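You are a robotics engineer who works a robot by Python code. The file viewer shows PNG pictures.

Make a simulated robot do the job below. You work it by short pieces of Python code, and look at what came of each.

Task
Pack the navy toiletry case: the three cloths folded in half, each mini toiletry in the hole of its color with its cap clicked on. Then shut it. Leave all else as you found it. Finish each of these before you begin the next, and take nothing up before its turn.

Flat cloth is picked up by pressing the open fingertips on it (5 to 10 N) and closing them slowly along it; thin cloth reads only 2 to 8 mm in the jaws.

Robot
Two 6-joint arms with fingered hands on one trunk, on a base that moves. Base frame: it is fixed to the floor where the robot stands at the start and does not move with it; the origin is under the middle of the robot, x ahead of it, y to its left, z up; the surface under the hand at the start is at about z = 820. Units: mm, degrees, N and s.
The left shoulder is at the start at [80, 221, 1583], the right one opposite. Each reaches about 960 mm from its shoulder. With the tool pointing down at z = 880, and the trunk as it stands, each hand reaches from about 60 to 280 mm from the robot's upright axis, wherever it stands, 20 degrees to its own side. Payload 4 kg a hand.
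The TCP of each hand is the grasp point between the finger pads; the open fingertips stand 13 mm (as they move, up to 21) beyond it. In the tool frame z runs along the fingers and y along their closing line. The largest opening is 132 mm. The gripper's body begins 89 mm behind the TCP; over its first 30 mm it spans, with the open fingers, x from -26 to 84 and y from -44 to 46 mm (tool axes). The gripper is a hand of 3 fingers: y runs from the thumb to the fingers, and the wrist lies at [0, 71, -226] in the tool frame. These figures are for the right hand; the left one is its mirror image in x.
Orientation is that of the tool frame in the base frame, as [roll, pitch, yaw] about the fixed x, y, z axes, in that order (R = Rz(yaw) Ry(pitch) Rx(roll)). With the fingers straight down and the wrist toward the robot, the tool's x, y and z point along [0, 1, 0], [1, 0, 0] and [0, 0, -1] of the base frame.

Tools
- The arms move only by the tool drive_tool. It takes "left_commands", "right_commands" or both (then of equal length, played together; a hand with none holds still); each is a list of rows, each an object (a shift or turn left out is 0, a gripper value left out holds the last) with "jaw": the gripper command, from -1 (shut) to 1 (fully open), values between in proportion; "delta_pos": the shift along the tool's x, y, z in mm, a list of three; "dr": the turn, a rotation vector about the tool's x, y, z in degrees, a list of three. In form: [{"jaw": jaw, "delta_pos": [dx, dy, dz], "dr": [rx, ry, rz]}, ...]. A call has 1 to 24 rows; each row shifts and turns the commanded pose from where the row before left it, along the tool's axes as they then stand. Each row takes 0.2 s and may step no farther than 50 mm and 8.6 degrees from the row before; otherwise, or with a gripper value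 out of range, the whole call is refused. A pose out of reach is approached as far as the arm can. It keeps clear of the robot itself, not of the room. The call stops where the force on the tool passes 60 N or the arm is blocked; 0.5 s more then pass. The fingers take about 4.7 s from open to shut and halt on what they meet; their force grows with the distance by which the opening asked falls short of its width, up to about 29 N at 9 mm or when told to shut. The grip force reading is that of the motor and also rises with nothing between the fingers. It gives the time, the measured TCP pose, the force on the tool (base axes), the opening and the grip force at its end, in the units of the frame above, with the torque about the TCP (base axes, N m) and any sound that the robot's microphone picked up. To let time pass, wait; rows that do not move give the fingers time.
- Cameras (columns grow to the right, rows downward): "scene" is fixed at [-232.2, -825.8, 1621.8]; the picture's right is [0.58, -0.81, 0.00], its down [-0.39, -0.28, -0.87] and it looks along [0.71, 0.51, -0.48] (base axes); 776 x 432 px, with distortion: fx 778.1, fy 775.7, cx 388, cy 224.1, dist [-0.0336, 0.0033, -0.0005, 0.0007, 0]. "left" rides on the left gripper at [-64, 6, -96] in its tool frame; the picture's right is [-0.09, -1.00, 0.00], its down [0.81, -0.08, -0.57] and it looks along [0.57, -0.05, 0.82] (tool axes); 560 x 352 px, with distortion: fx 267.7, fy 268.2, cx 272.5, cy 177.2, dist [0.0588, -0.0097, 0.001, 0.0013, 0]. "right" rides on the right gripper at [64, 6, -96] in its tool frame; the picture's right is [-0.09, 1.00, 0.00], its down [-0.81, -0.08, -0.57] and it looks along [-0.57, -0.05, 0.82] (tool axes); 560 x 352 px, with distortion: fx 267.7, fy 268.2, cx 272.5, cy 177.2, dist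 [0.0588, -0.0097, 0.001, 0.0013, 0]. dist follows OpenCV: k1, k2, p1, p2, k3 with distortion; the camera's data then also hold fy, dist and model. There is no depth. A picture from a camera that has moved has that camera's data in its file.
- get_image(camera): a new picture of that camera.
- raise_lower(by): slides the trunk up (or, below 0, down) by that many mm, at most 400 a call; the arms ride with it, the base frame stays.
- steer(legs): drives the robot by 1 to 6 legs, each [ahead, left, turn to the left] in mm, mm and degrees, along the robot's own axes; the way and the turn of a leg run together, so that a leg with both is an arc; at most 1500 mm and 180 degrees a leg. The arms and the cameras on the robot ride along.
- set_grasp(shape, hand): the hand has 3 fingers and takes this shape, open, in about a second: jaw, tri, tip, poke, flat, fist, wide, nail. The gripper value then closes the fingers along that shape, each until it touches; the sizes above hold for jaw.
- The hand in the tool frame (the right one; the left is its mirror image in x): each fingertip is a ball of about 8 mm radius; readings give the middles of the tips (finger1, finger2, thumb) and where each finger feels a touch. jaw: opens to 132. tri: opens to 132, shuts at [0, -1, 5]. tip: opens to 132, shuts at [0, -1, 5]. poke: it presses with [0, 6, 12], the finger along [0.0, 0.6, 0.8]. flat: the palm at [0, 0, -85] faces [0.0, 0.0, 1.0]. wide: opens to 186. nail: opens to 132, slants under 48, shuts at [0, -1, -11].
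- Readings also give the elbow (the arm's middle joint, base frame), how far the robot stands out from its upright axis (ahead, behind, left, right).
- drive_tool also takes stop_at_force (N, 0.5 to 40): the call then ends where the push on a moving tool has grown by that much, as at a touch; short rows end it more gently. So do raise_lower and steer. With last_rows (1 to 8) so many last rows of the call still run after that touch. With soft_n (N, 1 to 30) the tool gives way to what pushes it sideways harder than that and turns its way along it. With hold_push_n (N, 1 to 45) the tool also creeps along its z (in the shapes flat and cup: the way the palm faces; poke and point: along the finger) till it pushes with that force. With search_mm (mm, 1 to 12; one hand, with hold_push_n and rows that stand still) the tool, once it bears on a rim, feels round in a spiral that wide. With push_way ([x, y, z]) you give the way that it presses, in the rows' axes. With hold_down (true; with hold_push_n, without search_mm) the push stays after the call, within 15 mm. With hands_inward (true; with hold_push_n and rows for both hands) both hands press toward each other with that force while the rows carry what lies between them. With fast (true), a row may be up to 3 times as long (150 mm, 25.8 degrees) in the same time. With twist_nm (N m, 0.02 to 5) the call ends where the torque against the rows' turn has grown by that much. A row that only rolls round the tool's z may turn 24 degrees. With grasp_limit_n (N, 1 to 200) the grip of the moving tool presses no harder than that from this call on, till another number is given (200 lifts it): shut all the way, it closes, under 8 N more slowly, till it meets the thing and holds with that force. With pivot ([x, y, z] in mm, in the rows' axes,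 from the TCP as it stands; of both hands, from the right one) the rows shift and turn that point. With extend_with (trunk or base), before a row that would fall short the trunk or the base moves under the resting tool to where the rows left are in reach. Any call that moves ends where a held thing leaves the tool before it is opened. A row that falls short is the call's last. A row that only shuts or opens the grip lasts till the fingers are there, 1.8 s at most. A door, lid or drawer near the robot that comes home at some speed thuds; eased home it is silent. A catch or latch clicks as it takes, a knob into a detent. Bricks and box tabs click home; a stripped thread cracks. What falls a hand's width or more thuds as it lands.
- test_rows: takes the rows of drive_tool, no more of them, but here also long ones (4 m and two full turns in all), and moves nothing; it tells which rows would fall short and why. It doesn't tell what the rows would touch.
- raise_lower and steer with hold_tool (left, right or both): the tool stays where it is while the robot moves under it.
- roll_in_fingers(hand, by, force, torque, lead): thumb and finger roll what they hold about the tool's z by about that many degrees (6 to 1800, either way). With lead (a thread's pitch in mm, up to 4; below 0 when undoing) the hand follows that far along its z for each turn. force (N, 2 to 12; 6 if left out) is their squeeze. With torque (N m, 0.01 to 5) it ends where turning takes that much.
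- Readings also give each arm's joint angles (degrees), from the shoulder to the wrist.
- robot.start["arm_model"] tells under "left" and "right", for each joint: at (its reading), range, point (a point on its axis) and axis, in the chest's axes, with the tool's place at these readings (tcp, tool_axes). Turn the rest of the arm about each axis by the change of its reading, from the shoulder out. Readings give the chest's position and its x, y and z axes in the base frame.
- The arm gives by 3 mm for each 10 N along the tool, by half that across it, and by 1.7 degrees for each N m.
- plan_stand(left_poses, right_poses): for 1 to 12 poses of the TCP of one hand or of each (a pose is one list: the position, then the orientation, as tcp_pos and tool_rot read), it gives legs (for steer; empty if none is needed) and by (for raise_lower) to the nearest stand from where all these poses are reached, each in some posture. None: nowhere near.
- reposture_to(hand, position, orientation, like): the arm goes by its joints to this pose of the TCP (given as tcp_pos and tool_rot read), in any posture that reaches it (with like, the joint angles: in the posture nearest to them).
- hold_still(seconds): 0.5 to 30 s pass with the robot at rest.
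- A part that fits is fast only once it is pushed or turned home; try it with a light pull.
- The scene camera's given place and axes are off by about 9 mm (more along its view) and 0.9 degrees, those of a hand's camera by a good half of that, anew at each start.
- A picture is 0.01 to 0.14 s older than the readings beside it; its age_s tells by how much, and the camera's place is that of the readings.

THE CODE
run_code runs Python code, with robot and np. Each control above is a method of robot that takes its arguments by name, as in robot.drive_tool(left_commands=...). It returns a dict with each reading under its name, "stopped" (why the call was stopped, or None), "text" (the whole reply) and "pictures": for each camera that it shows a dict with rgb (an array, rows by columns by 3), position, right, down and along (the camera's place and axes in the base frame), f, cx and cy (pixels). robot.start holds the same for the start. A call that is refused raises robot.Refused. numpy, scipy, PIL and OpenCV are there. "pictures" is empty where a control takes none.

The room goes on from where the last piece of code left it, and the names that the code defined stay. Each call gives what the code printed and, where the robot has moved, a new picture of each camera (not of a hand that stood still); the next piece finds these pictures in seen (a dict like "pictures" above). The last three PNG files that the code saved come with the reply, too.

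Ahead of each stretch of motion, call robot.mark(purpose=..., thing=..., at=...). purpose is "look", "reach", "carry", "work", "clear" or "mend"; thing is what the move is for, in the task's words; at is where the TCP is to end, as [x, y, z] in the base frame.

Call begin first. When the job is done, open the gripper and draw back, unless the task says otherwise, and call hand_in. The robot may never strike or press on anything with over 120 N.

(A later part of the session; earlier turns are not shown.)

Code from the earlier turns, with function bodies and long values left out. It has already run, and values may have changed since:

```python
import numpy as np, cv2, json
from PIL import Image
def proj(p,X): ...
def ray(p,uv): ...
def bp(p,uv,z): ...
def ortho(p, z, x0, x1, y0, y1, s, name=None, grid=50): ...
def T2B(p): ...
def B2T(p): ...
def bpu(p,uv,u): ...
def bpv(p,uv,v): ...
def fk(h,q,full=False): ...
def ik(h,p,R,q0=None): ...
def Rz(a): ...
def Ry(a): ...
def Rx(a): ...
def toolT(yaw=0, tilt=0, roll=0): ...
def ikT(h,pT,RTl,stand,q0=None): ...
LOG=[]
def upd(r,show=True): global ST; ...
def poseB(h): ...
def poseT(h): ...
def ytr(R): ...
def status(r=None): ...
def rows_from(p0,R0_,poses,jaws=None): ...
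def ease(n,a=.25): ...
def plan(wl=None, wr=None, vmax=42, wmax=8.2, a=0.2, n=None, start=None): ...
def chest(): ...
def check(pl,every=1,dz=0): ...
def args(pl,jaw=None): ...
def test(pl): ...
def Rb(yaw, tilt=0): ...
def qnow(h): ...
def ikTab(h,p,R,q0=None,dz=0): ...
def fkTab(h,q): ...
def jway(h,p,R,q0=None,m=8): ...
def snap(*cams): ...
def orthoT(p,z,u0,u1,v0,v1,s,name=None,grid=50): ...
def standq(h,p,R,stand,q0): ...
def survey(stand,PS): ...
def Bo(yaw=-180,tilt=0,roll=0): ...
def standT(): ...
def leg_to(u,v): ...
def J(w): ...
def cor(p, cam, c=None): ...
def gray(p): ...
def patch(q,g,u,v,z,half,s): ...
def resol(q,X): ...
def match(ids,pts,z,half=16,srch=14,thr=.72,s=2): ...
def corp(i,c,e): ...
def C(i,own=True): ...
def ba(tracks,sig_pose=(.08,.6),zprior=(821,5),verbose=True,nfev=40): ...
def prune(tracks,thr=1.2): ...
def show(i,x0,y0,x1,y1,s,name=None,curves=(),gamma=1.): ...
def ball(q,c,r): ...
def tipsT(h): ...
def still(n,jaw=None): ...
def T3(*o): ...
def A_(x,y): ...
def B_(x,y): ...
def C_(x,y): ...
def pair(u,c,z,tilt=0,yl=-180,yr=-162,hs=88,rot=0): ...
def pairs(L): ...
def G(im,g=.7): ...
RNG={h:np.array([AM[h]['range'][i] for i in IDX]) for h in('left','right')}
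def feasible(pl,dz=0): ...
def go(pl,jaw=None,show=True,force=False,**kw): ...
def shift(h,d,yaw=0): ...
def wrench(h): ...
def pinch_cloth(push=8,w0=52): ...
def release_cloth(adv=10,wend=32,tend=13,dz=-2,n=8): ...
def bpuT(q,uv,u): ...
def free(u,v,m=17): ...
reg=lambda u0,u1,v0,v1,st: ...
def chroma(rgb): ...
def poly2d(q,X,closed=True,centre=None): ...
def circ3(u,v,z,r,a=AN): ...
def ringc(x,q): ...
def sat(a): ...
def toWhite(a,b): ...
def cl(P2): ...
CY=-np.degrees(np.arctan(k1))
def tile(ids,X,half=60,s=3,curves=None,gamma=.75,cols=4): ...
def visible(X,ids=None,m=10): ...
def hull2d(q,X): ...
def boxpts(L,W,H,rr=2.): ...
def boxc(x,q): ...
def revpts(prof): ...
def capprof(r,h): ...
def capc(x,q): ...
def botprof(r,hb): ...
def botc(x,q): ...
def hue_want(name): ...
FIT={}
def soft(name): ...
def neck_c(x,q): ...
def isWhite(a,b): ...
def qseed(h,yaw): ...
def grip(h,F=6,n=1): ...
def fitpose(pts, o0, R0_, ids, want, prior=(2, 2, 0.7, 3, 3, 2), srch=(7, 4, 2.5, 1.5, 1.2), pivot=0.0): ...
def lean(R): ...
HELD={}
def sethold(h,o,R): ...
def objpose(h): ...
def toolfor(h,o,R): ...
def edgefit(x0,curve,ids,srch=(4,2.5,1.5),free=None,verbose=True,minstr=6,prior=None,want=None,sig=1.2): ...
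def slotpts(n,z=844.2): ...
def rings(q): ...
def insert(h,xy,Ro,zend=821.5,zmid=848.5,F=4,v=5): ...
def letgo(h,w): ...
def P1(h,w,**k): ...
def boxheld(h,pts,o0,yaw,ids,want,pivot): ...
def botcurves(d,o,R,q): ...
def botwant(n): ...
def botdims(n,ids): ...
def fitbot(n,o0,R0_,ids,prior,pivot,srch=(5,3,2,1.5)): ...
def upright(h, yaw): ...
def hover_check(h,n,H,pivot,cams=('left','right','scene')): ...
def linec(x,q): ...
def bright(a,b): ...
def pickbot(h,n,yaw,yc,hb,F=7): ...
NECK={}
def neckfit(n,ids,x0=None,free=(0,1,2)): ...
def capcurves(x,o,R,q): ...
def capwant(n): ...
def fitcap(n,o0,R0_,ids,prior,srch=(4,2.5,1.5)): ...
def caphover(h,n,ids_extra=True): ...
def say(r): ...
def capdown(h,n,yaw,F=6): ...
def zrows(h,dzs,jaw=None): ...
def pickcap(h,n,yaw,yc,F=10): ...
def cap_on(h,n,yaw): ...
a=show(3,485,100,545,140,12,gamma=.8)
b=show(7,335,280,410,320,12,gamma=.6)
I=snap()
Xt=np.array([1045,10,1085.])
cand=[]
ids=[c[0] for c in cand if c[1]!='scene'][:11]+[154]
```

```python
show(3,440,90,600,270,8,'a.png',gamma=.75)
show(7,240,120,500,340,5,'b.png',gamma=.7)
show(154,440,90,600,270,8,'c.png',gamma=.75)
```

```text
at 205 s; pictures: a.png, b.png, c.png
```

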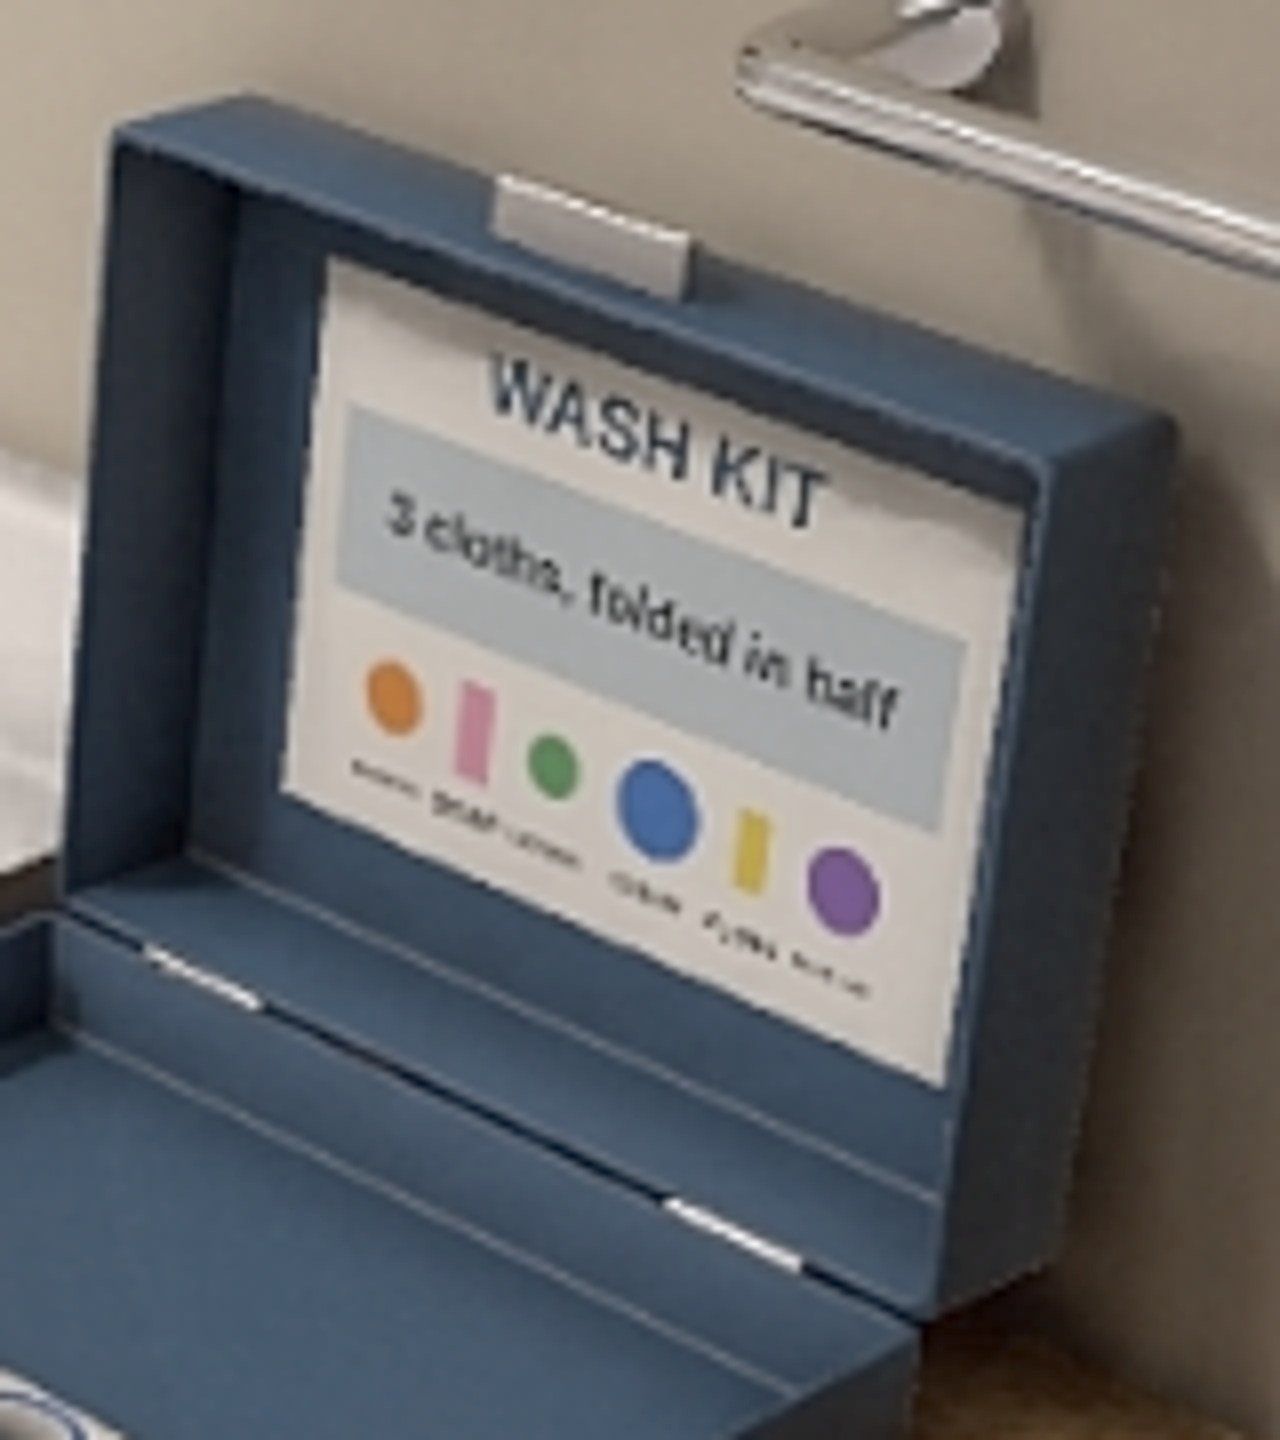

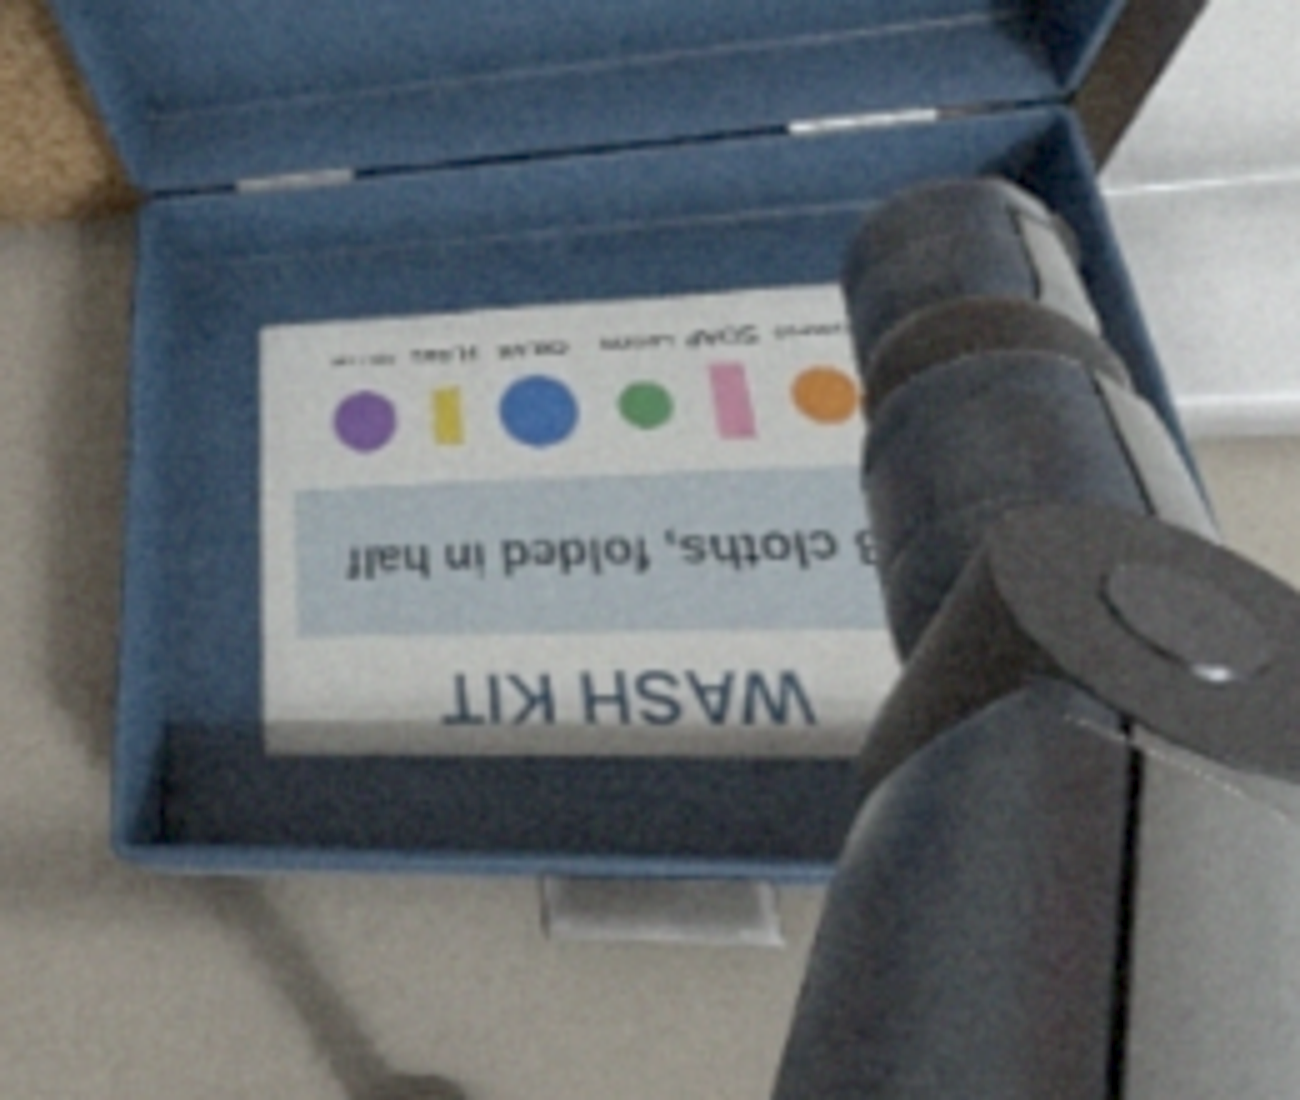

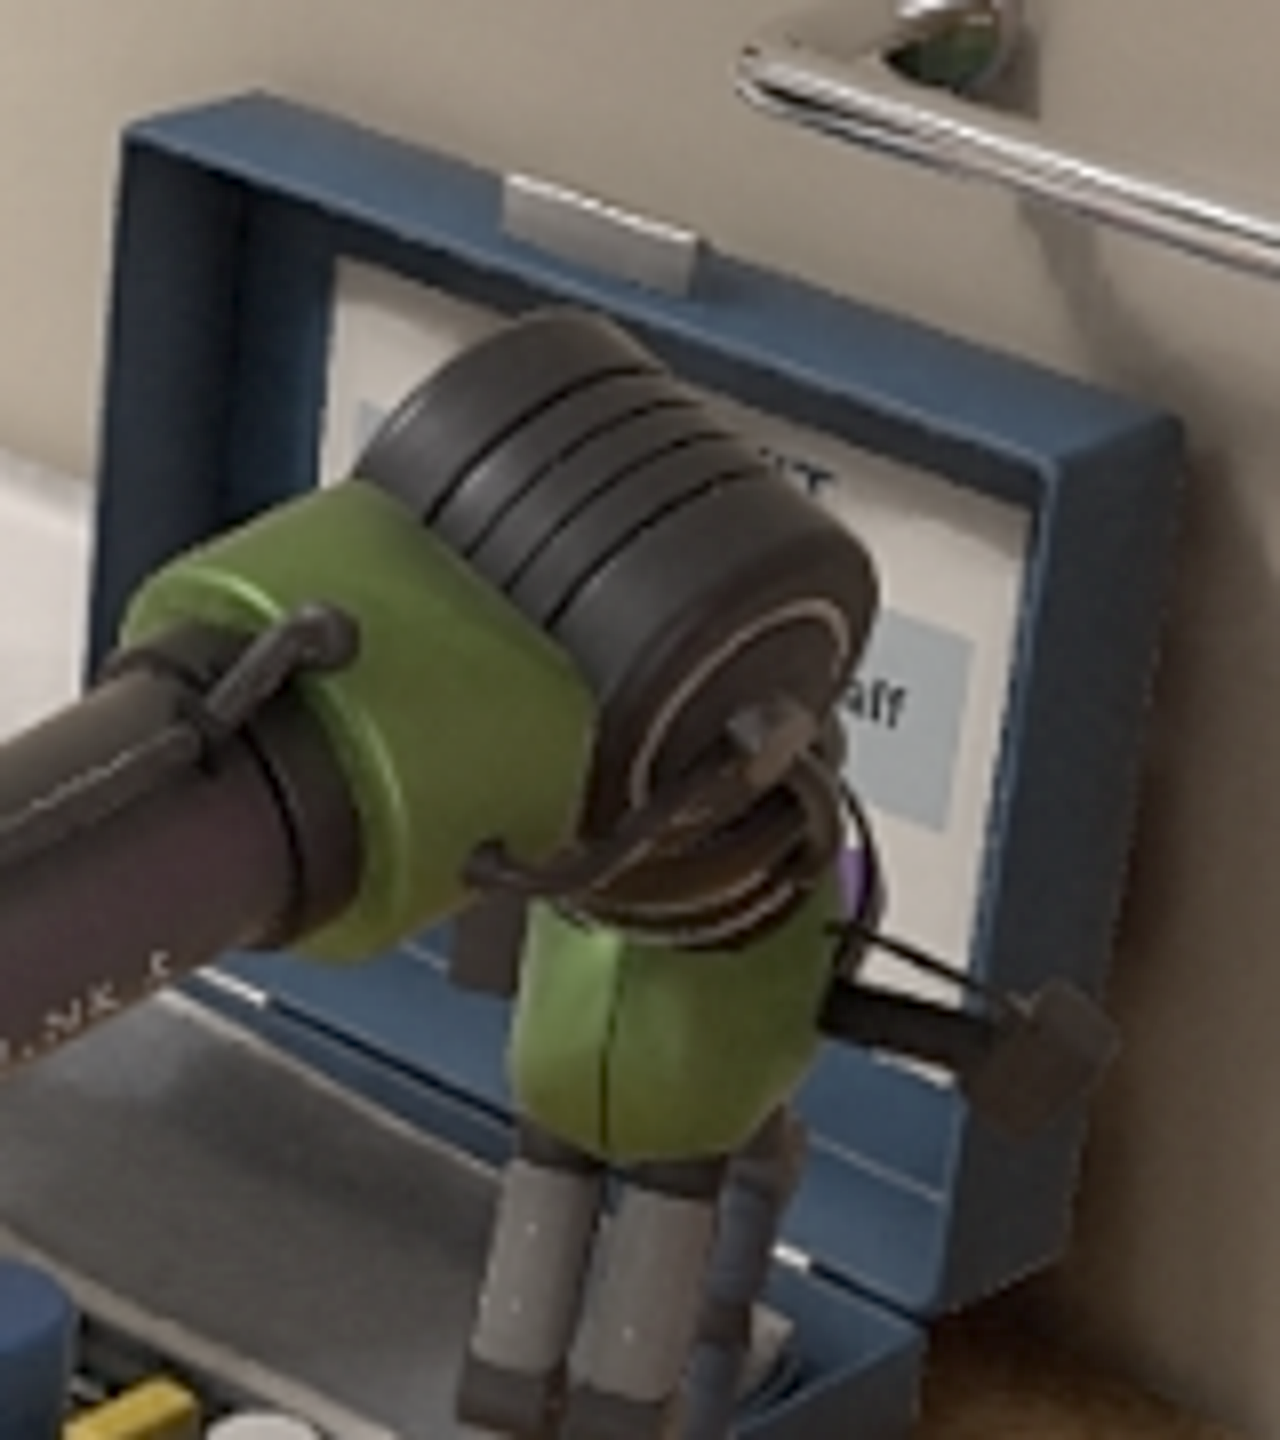

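```python
f3=lambda x,y:((x+.5)/8-.5+440,(y+.5)/8-.5+90)
f7=lambda x,y:((x+.5)/5-.5+240,(y+.5)/5-.5+120)
print('tab top right');T3((3,f3(688,238)),(7,f7(548,938)))
print('tab top left');T3((3,f3(497,177)),(7,f7(783,944)))
print('lid top right rim');T3((3,f3(1050,462)),(7,f7(113,860)))
print('hinge');T3((3,f3(802,1267)),(7,f7(237,186)));T3((3,f3(668,1203)),(7,f7(355,177)));T3((3,f3(262,1003)),(7,f7(790,128)));T3((3,f3(148,950)),(7,f7(937,114)))
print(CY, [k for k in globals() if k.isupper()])
```

```text
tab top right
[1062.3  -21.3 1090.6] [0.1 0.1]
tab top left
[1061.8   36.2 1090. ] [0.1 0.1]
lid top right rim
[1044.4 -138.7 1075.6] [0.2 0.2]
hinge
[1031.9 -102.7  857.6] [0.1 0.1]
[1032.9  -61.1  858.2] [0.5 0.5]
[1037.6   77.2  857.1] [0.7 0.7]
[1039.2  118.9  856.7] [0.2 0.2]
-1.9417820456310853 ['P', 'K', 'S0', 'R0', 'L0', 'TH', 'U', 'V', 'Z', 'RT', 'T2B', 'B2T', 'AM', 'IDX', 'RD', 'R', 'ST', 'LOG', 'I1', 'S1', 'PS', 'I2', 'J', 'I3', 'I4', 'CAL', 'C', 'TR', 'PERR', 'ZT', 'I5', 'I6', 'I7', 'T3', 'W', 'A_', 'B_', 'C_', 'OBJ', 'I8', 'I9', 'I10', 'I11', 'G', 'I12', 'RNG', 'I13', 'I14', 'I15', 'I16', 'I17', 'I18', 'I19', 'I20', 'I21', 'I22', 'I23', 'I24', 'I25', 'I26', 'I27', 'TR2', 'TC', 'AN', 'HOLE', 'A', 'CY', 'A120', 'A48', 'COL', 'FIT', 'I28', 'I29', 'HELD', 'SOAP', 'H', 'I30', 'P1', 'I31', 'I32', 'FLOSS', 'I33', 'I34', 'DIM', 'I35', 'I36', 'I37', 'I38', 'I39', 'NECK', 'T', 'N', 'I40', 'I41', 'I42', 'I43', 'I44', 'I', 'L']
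at 205 s; pictures: none, as the robot has not moved
```

```python
def onplane(i,uv,n,X0):
    q=C(i);d=ray(q,np.array(uv,float)).reshape(3);n=np.array(n,float);return q['position']+d*((np.array(X0)-q['position'])@n)/(d@n)
nv=Rz(CY)@[0,1,0]
for nm,xy in dict(rimTR=(1050,462),backTR=(1180,412),rimBR=(930,1320),backBR=(1050,1262)).items(): print(nm,onplane(3,f3(*xy),nv,[1044.4,-138.7,1075]))
for nm,xy in dict(rimTL=(113,130),backTL=(253,93),rimBL=(60,905)).items(): print(nm,onplane(3,f3(*xy),nv,[1054,153.5,1075]))
for nm,xy in dict(tabTR=(688,238),tabTRb=(703,237),tabBR=(680,300)).items(): print(nm,onplane(3,f3(*xy),nv,[1062.3,-21.3,1090]))
# wall: table/wall line in scene picture
for uv in[(600,276),(650,300),(748,344)]:print('wall foot',bp(C(154),np.array(uv,float),820.3))
print('chest',B2T(chest()[0]))
def arc(phi,e=228,d=13.5,Hh=(1038.5,10,857.3)):
    s,c=np.sin(np.radians(phi)),np.cos(np.radians(phi))
    return np.array(Hh)+Rz(CY)@np.array([-s*e+c*d,0,c*e+s*d])
for dz in(0,-92):
    q=qnow('left');print('dz',dz)
    for phi,t in[(-3.6,0),(-3.6,10),(10,12),(20,20),(30,30),(40,38),(50,42),(60,45),(75,45),(90,45),(90,30)]:
        p=arc(phi);R=Bo(-182,t);q,e=ikTab('left',p,R,q,dz)
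        c,Rc=chest();pts=fk('left',q,True)[2]
        print(phi,t,p.round(),q.round(),'err %.1f'%e,'elbow',B2T(Rc@pts[2]+c+[0,0,dz]).round(),'wrist',B2T(Rc@pts[4]+c+[0,0,dz]).round())
print(RNG['left'])
Image.fromarray(np.vstack([G(LOG[4]['pic']['rgb'],.8),G(LOG[7]['pic']['rgb'],.8)])).resize((1120,1408)).save('a.png')
show(154,330,0,776,200,3,'b.png')
```

```text
rimTR [1044.4 -138.7 1075.4]
backTR [1091.4 -140.3 1074.2]
rimBR [1034.9 -138.4  857.2]
backBR [1080.5 -139.9  855.3]
rimTL [1053.1  153.5 1073.1]
backTL [1103.6  151.8 1070.7]
rimBL [1042.3  153.9  856.1]
tabTR [1062.4  -21.3 1090.5]
tabTRb [1067.9  -21.5 1089.3]
tabBR [1061.3  -21.3 1075.2]
wall foot [1083.8 -209.2  820.3]
wall foot [1081.3 -317.7  820.3]
wall foot [1085.  -499.6  820.3]
chest [ 259.    63.1 1486.8]
dz 0
-3.6 0 [1066.    9. 1084.] [  -1.   46.   60.  -14.  -68. -160.] err 0.0 elbow [ 680.  137. 1251.] wrist [ 996.   12. 1310.]
-3.6 10 [1066.    9. 1084.] [  -3.   38.   71.  -18.  -63. -158.] err 0.0 elbow [ 649.  142. 1217.] wrist [ 958.   12. 1294.]
10 12 [1012.   11. 1084.] [  -5.   29.   86.  -20.  -67. -157.] err 0.0 elbow [ 602.  153. 1178.] wrist [ 896.   13. 1290.]
20 20 [ 973.   12. 1076.] [  -8.   19.   97.  -27.  -62. -153.] err 0.0 elbow [ 546.  169. 1145.] wrist [ 830.   15. 1264.]
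30 30 [ 936.   13. 1062.] [ -12.    9.  105.  -38.  -53. -144.] err 0.0 elbow [ 485.  194. 1122.] wrist [ 762.   16. 1222.]
40 38 [ 902.   15. 1041.] [ -17.    0.  107.  -53.  -46. -130.] err 0.0 elbow [ 438.  221. 1112.] wrist [ 708.   17. 1175.]
50 42 [ 873.   16. 1014.] [ -20.   -5.  106.  -66.  -43. -116.] err 0.0 elbow [ 410.  243. 1110.] wrist [ 669.   18. 1135.]
60 45 [848.  16. 983.] [ -24.   -9.  102.  -79.  -44. -102.] err 0.0 elbow [ 392.  259. 1110.] wrist [ 639.   19. 1093.]
75 45 [822.  17. 929.] [-27. -11.  95. -89. -46. -88.] err 0.0 elbow [ 386.  268. 1111.] wrist [ 612.   20. 1039.]
90 45 [811.  18. 871.] [-29.  -9.  83. -98. -48. -75.] err 0.0 elbow [ 393.  261. 1110.] wrist [601.  20. 980.]
90 30 [811.  18. 871.] [ -24.   -8.   91.  -68.  -44. -102.] err 0.0 elbow [ 397.  254. 1110.] wrist [ 637.   20. 1031.]
dz -92
-3.6 0 [1066.    9. 1084.] [  -1.   50.   67.  -13.  -80. -162.] err 0.0 elbow [ 698.  130. 1185.] wrist [ 996.   12. 1310.]
-3.6 10 [1066.    9. 1084.] [  -3.   44.   78.  -17.  -74. -162.] err 0.0 elbow [ 670.  133. 1149.] wrist [ 958.   12. 1294.]
10 12 [1012.   11. 1084.] [  -5.   35.   92.  -19.  -79. -162.] err 0.0 elbow [ 631.  139. 1111.] wrist [ 896.   13. 1290.]
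20 20 [ 973.   12. 1076.] [  -8.   25.  105.  -24.  -74. -160.] err 0.0 elbow [ 579.  151. 1073.] wrist [ 830.   15. 1264.]
30 30 [ 936.   13. 1062.] [ -12.   14.  114.  -33.  -65. -154.] err 0.0 elbow [ 516.  175. 1041.] wrist [ 762.   16. 1222.]
40 38 [ 902.   15. 1041.] [ -17.    5.  118.  -44.  -56. -145.] err 0.0 elbow [ 461.  204. 1024.] wrist [ 708.   17. 1175.]
50 42 [ 873.   16. 1014.] [ -20.   -2.  118.  -54.  -51. -134.] err 0.0 elbow [ 424.  230. 1019.] wrist [ 669.   18. 1135.]
60 45 [848.  16. 983.] [ -24.   -8.  116.  -65.  -49. -122.] err 0.0 elbow [ 398.  254. 1018.] wrist [ 639.   19. 1093.]
75 45 [822.  17. 929.] [ -27.  -12.  111.  -75.  -48. -109.] err 0.0 elbow [ 381.  274. 1020.] wrist [ 612.   20. 1039.]
90 45 [811.  18. 871.] [-29. -13. 102. -84. -48. -95.] err 0.0 elbow [ 378.  279. 1020.] wrist [601.  20. 980.]
90 30 [811.  18. 871.] [ -24.   -9.  108.  -56.  -51. -121.] err 0.0 elbow [ 391.  261. 1018.] wrist [ 637.   20. 1031.]
[[-107.  107.]
 [ -66.  124.]
 [   2.  147.]
 [-164.  164.]
 [-115.  115.]
 [-172.  172.]]
at 205 s; pictures: a.png, b.png
```

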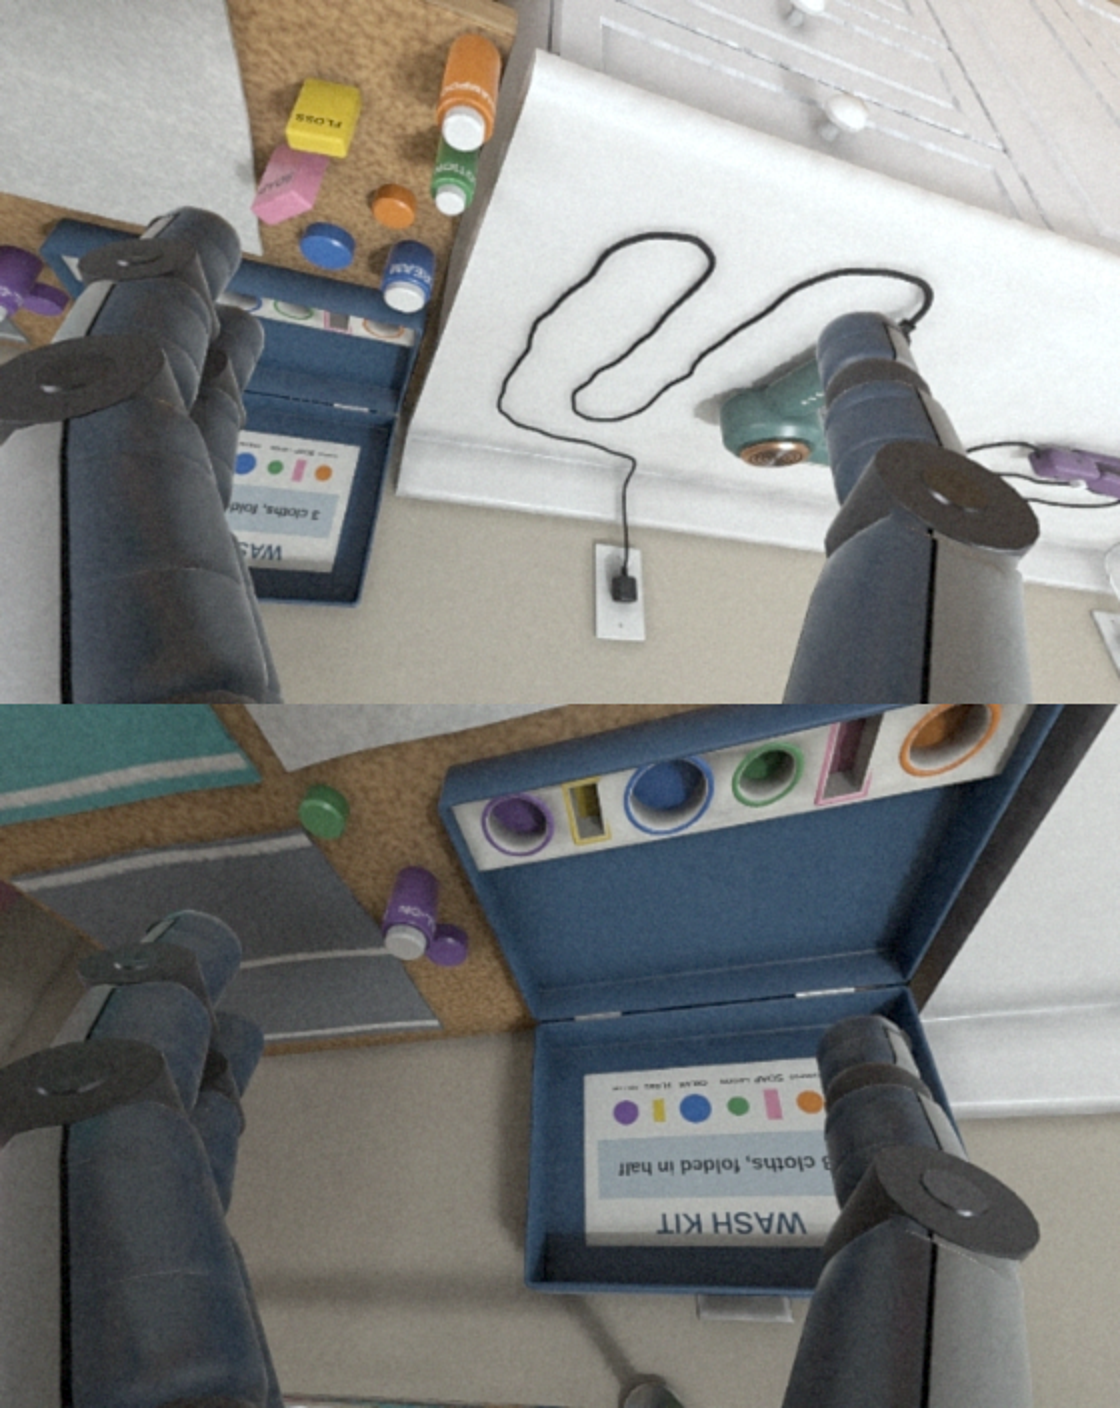

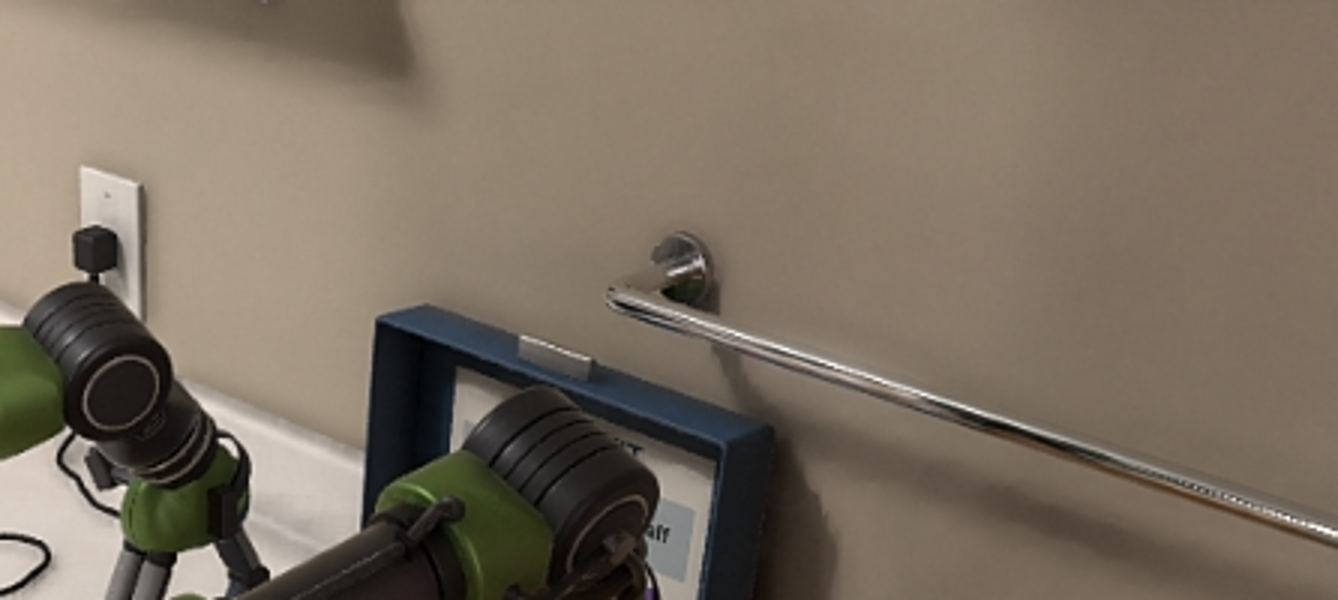

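```python
pl_,Rl=poseT('left');pr_,Rr=poseT('right')
xy=FIT['greencap'][:2];Rt=Bo(-147);pc=np.array([xy[0],xy[1],0])-Rt[:,1]*1.7
robot.mark(purpose="reach",thing="green cap",at=list(T2B(pc+[0,0,872])))
pl=plan(wl=[(pl_+[0,0,32],Rl),(pl_+[1,18,75],Rl),([856,190,1010],Bo(-182))],
        wr=[(pr_*.7+.3*(pc+[0,0,872]),Bo(-156)),(pr_*.35+.65*(pc+[0,0,872]),Bo(-151)),(pc+[0,0,872],Rt)],vmax=30)
r=go(pl)
I=snap();ids=[I['right']['id'],I['scene']['id'],156]
FIT['greencap']=edgefit(FIT['greencap'],capc,ids,want=capwant('green'))
Image.fromarray(tile(ids,[*FIT['greencap'][:2],828],30,curves=lambda q:[cl(capc(FIT['greencap'],q)[0])],cols=3)).save('a.png')
```

```text
left 5 rows, err 7.8 margins [ 95.  68.  33. 153.  38.   0.] step 5 low elbow [ 457.  229. 1114.] end q [  12.    3.  114.   -6.  -77. -172.]
  right 5 rows, err 0.0 margins [ 95.  86.  63. 133.  52.  27.] step 6 low elbow [ 416. -193. 1148.] end q [-11.  22.  65.  31. -59. 128.]
Traceback (most recent call last):
  File "code89", line 7, in <module>
    r=go(pl)
  File "code28", line 15, in go
    assert feasible(pl) or force,'not feasible'
           ^^^^^^^^^^^^^^^^^^^^^
AssertionError: not feasible
at 205 s; pictures: none, as the robot has not moved
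```

```python
for y in(-195,-170,-165): print(y,ikTab('left',[856,185,1010],Bo(y)),ikTab('left',[856,185,1010],Bo(y),dz=-92))
```

```text
-195 (array([   8.4,    2.3,  113.9,   -7.1,  -75.1, -172. ]), np.float64(46.873917056343615)) (array([  10.7,    9.6,  122.5,   -2.5,  -91.6, -172. ]), np.float64(51.28750948729124))
-170 (array([   9.6,    4. ,  112.8,  -13.5,  -79. , -161.2]), np.float64(6.884759547302261e-10)) (array([   9.6,   10.8,  121.4,  -13.3,  -94. , -164.8]), np.float64(2.9647347345024183e-11))
-165 (array([   8.8,    4.3,  112.4,  -17.1,  -80.3, -156.1]), np.float64(2.832145807015823e-10)) (array([   8.8,   11.1,  121. ,  -16.9,  -95. , -160.6]), np.float64(1.3004622586155368e-11))
at 205 s; pictures: none, as the robot has not moved
```

```python
robot.mark(purpose="reach",thing="green cap",at=list(T2B(pc+[0,0,872])))
pl=plan(wl=[(pl_+[0,0,32],Rl),(pl_+[4,18,75],Bo(-177)),([868,185,1010],Bo(-168))],
        wr=[(pr_*.7+.3*(pc+[0,0,872]),Bo(-156)),(pr_*.35+.65*(pc+[0,0,872]),Bo(-151)),(pc+[0,0,872],Rt)],vmax=30)
r=go(pl)
I=snap();ids=[I['right']['id'],I['scene']['id'],156]
FIT['greencap']=edgefit(FIT['greencap'],capc,ids,want=capwant('green'))
Image.fromarray(tile(ids,[*FIT['greencap'][:2],828],30,curves=lambda q:[cl(capc(FIT['greencap'],q)[0])],cols=3)).save('a.png')
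```

```text
left 5 rows, err 0.0 margins [ 97.  68.  36. 149.  36.   9.] step 5 low elbow [ 457.  229. 1114.] end q [  10.    6.  111.  -15.  -79. -159.]
  right 5 rows, err 0.0 margins [ 95.  86.  63. 133.  52.  27.] step 6 low elbow [ 416. -193. 1148.] end q [-11.  22.  65.  31. -59. 128.]
t 206.2 stopped: None
  left T [ 868.1  184.7 1010. ] ytr [-168.2   -0.2   -0.1] F [-0.8 -0.4 -0.4] w 41.2 g 0.1 q [   9.8    5.2  111.5  -14.6  -78.9 -159.7]
  right T [ 820.8 -216.   872.2] ytr [-147.     0.1   -0.2] F [-0.3  1.5  0.1] w 42.6 g 0.0 q [-11.   21.5  66.1  30.3 -59.6 128.7]
[ 818.79 -216.2    12.68   16.01] [(159, 77, 0.23), (157, 102, 0.25), (156, 93, 0.34)]
at 206 s; pictures: scene, right, left, a.png
```

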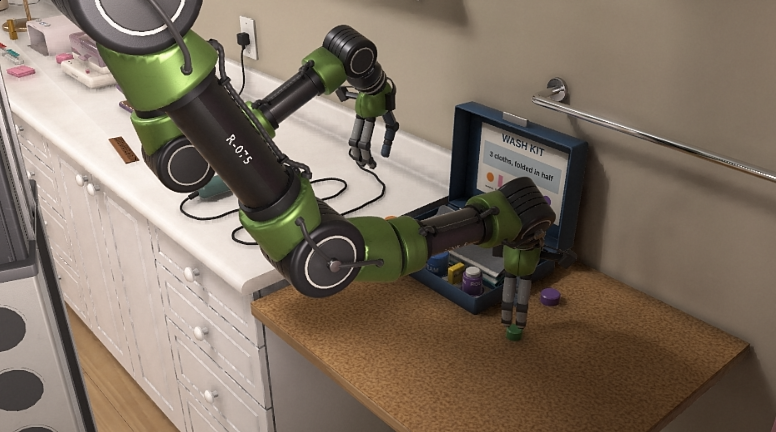

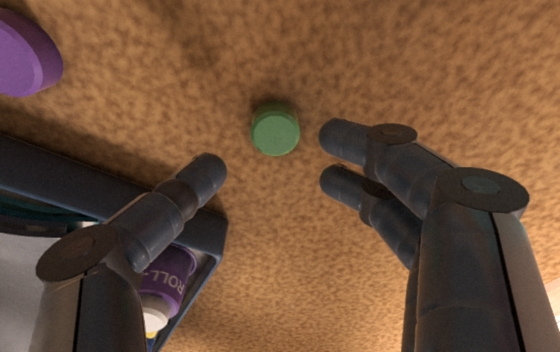

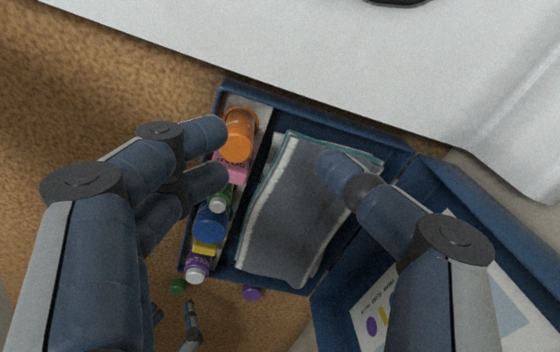

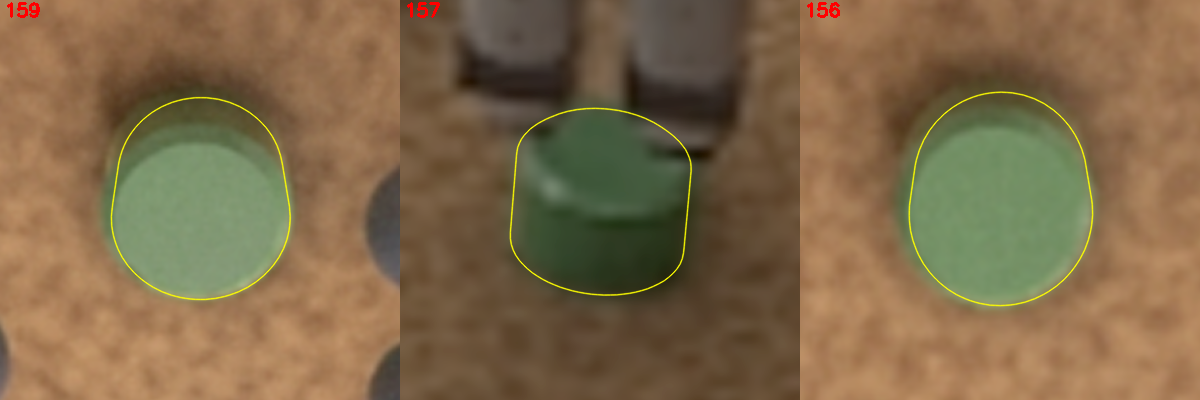

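```python
_cw=capwant
gr=lambda a:(a[...,1]-a[...,0])/(a[...,1]+a[...,0]+1)
pu=lambda a:(a[...,2]-a[...,1])/(a[...,2]+a[...,1]+1)
def chroma(fn):
    # weight so that the score becomes the colour step, not the brightness step
    return lambda a,b:np.clip(fn(a)-fn(b),0,1)*150/(np.linalg.norm(a-b,axis=2)+3)
def capwant(n): return chroma(gr) if n=='green' else chroma(pu) if n=='purple' else _cw(n)
x=edgefit([819.5,-216.6,13.2,16.8],capc,ids,want=capwant('green'))
Image.fromarray(tile(ids,[*x[:2],828],30,curves=lambda q:[cl(capc(x,q)[0])],cols=3)).save('a.png')
xp=edgefit(FIT['purplecap'],capc,[156,157],want=capwant('purple'))
Image.fromarray(tile([156,157],[*xp[:2],828],30,curves=lambda q:[cl(capc(xp,q)[0])],cols=3)).save('b.png')
print(FIT['orangecap'],FIT['bluecap'])
```

```text
[ 819.63 -216.78   13.58   16.14] [(159, 107, 0.26), (157, 112, 0.49), (156, 111, 0.17)]
[ 949.1  -192.8    17.81   15.7 ] [(156, 120, 0.27), (157, 117, 0.5)]
[697.3 120.9  15.8  15.2] [764.1  71.4  20.3  16.1]
at 206 s; pictures: a.png, b.png
```

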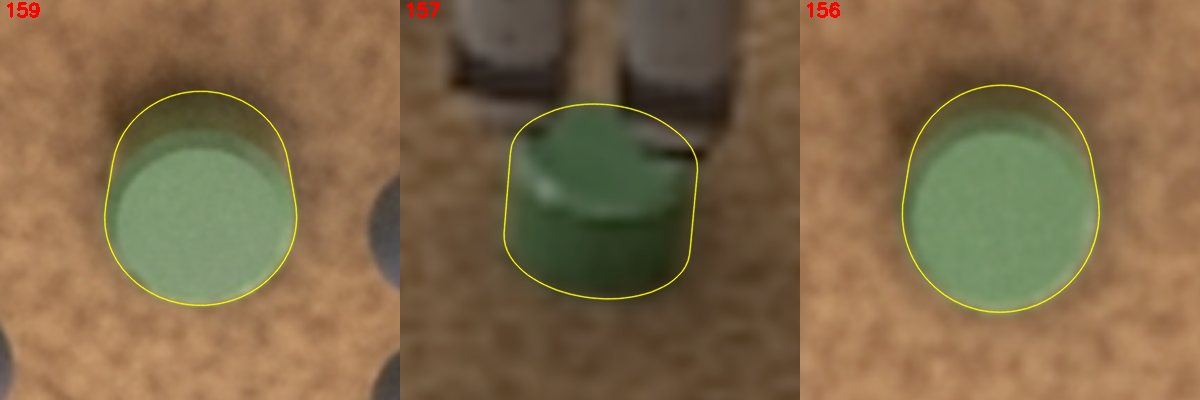

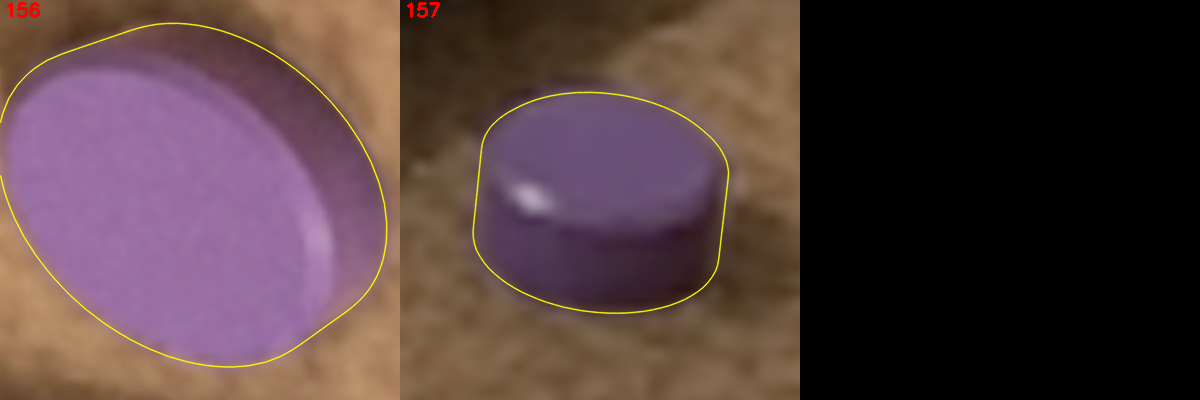

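```python
FIT['greencap']=np.array([819.6,-216.75,13.5,16.1]);FIT['purplecap']=np.array([949.0,-192.8,17.7,16.0])
robot.mark(purpose="reach",thing="green cap",at=list(T2B([821,-216,835])))
ok=pickcap('right','green',-147,1.9);print(ok)
```

```text
right 3 rows, err 0.0 margins [ 96.  89.  54. 131.  58.  45.] step 4 low elbow [ 430. -199. 1156.] end q [-11.  24.  56.  33. -53. 123.]
t 207.4 stopped: None
  left T [ 868.2  184.6 1009.7] ytr [-168.3   -0.2   -0.2] F [-0.8 -0.1 -0.3] w 41.2 g 0.2 q [   9.7    5.2  111.4  -14.7  -78.9 -159.8]
  right T [ 821.4 -215.8  835. ] ytr [-147.    -0.     0.2] F [-0.2  1.4  0.3] w 42.6 g 0.1 q [-11.2  22.9  57.5  32.5 -53.1 124.2]
[ 0.22  0.11  0.01  0.   -0.  ] [(160, 98, 0.29)]
before grip [ 819.8 -216.6  820.3]
t 209.3 stopped: None right_touch: [[8.1, 14.0, 6.2], [-8.1, 14.0, 3.0], [-0.2, -10.8, 3.0]]
  left T [ 868.2  184.5 1009.7] ytr [-168.3   -0.2   -0.2] F [-0.6 -0.2 -0.4] w 41.2 g 0.1 q [   9.7    5.2  111.4  -14.7  -78.9 -159.8]
  right T [ 820.7 -215.7  834.8] ytr [-147.    -0.     0.2] F [-0.4  0.8  0.6] w 20.1 g 9.8 q [-11.2  22.9  57.6  32.5 -53.1 124.2]
[[12.0, 17.3, 5.4], [-11.8, 17.5, 4.2], [0.7, -17.3, 2.3]] ['right_touch: [[8.1, 14.0, 6.2], [-8.1, 14.0, 3.0], [-0.2, -10.8, 3.0]]']
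[-1.41  0.11  0.04  0.05 -0.01] [(161, 76, 0.37)]
object bottom [ 818.41 -216.52  820.45] lean [-0.01 -0.05] yaw -0.0 in tool [-0.56  2.39 14.35]
True
at 209 s; pictures: scene, right, b.png
```

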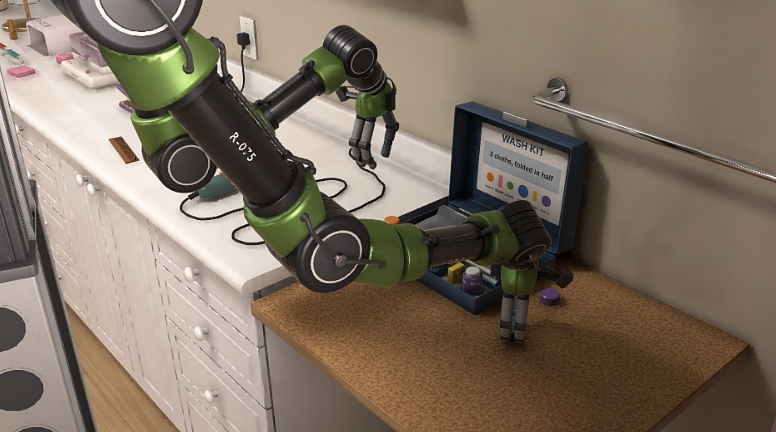

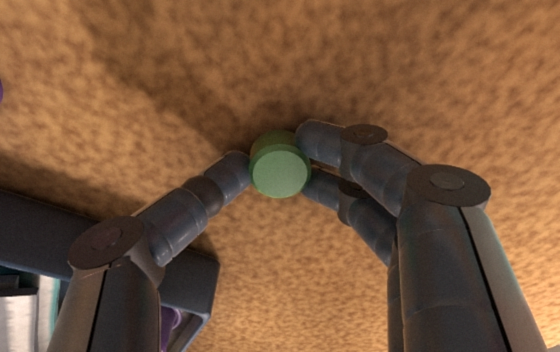

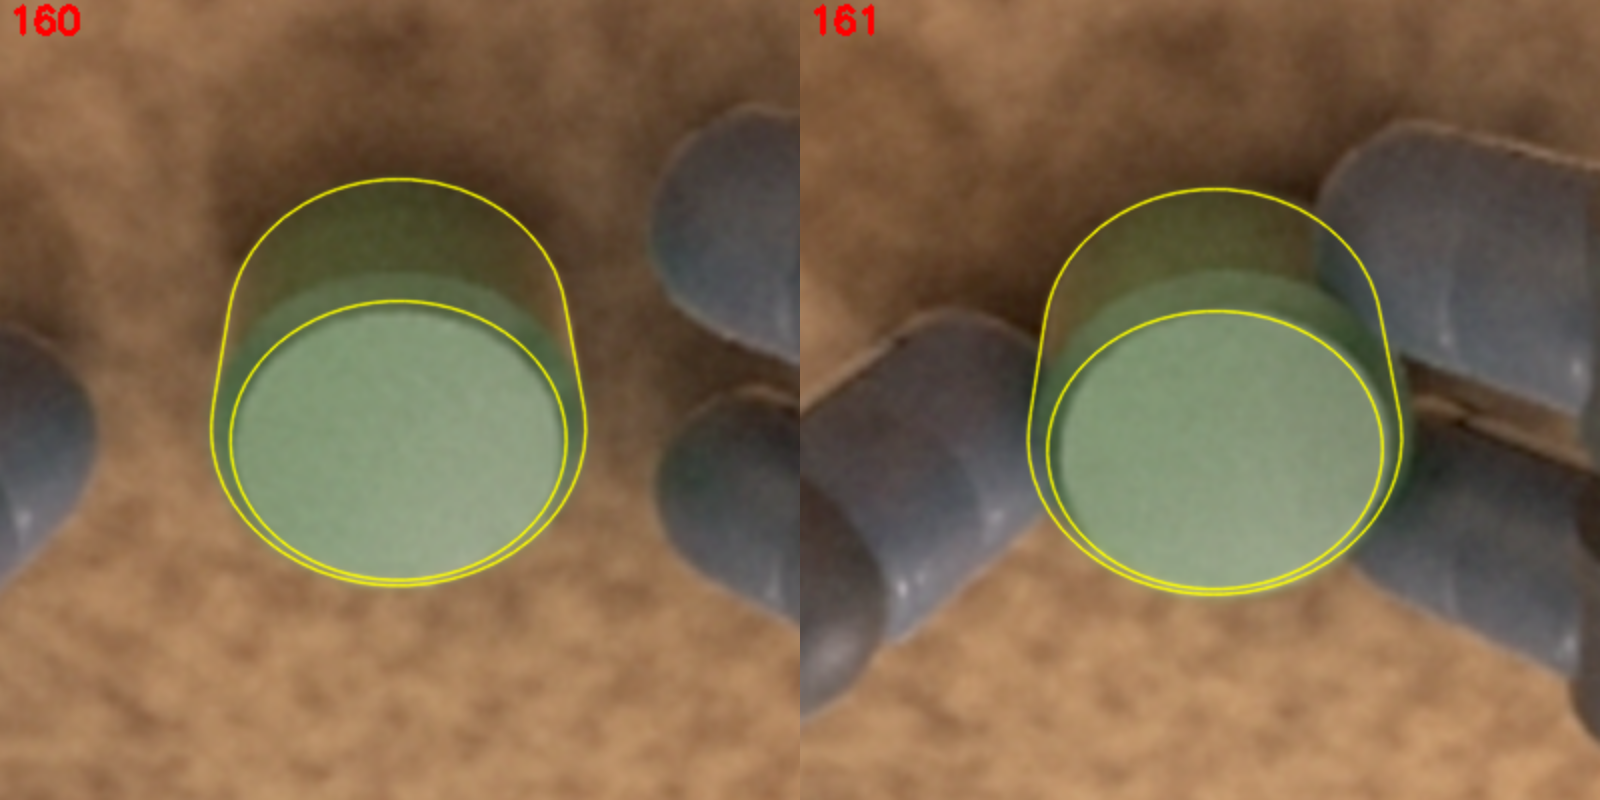

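```python
h='right';n='green';yaw=-143
HELD[h]=(np.array([-0.4,3.0,14.35]),HELD[h][1])
N=NECK[n];o,_=objpose(h);Ro=upright(h,yaw)
robot.mark(purpose="carry",thing="green cap",at=list(T2B(toolfor(h,[N[0],N[1],N[2]+6],Ro)[0])))
pl=P1(h,[toolfor(h,[o[0],o[1]+2,855],upright(h,-147)),toolfor(h,[824,-160,900],upright(h,-146)),toolfor(h,[838,-40,912],upright(h,-144)),toolfor(h,[N[0]-2,N[1]-10,N[2]+14],Ro),toolfor(h,[N[0],N[1],N[2]+6],Ro)])
r=go(pl)
o,R=caphover(h,n)
```

```text
right 9 rows, err 0.0 margins [ 69.  87.  54. 133.  52.  18.] step 7 low elbow [ 424. -181. 1152.] end q [-38.  32.  56.  16. -50. 154.]
t 211.7 stopped: None right_touch: [[8.2, 13.8, 4.8], [-7.4, 13.7, 3.2], [-0.4, -11.0, 3.7]]
  left T [ 868.3  184.9 1009.5] ytr [-168.3   -0.2   -0.2] F [-0.6 -0.3 -0.6] w 41.2 g 0.0 q [   9.7    5.2  111.4  -14.7  -78.9 -159.7]
  right T [853.2  44.6 911.3] ytr [-142.9    0.1   -0.1] F [-0.   0.6 -0.4] w 20.1 g 10.3 q [-38.1  31.2  57.2  15.9 -51.1 154.8]
[-0.09 -0.27  0.22  0.03 -0.2 ] [(163, 69, 0.76), (164, 67, 0.25), (162, 27, 0.45)]
fit bottom [850.4  42.8 897.2] lean [ 0.1 -0.3] | by kinematics [850.5  43.1 897. ] [ 0.3 -0.2] | neck [850.7  42.3 890.9]
at 212 s; pictures: scene, right, a.png
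```

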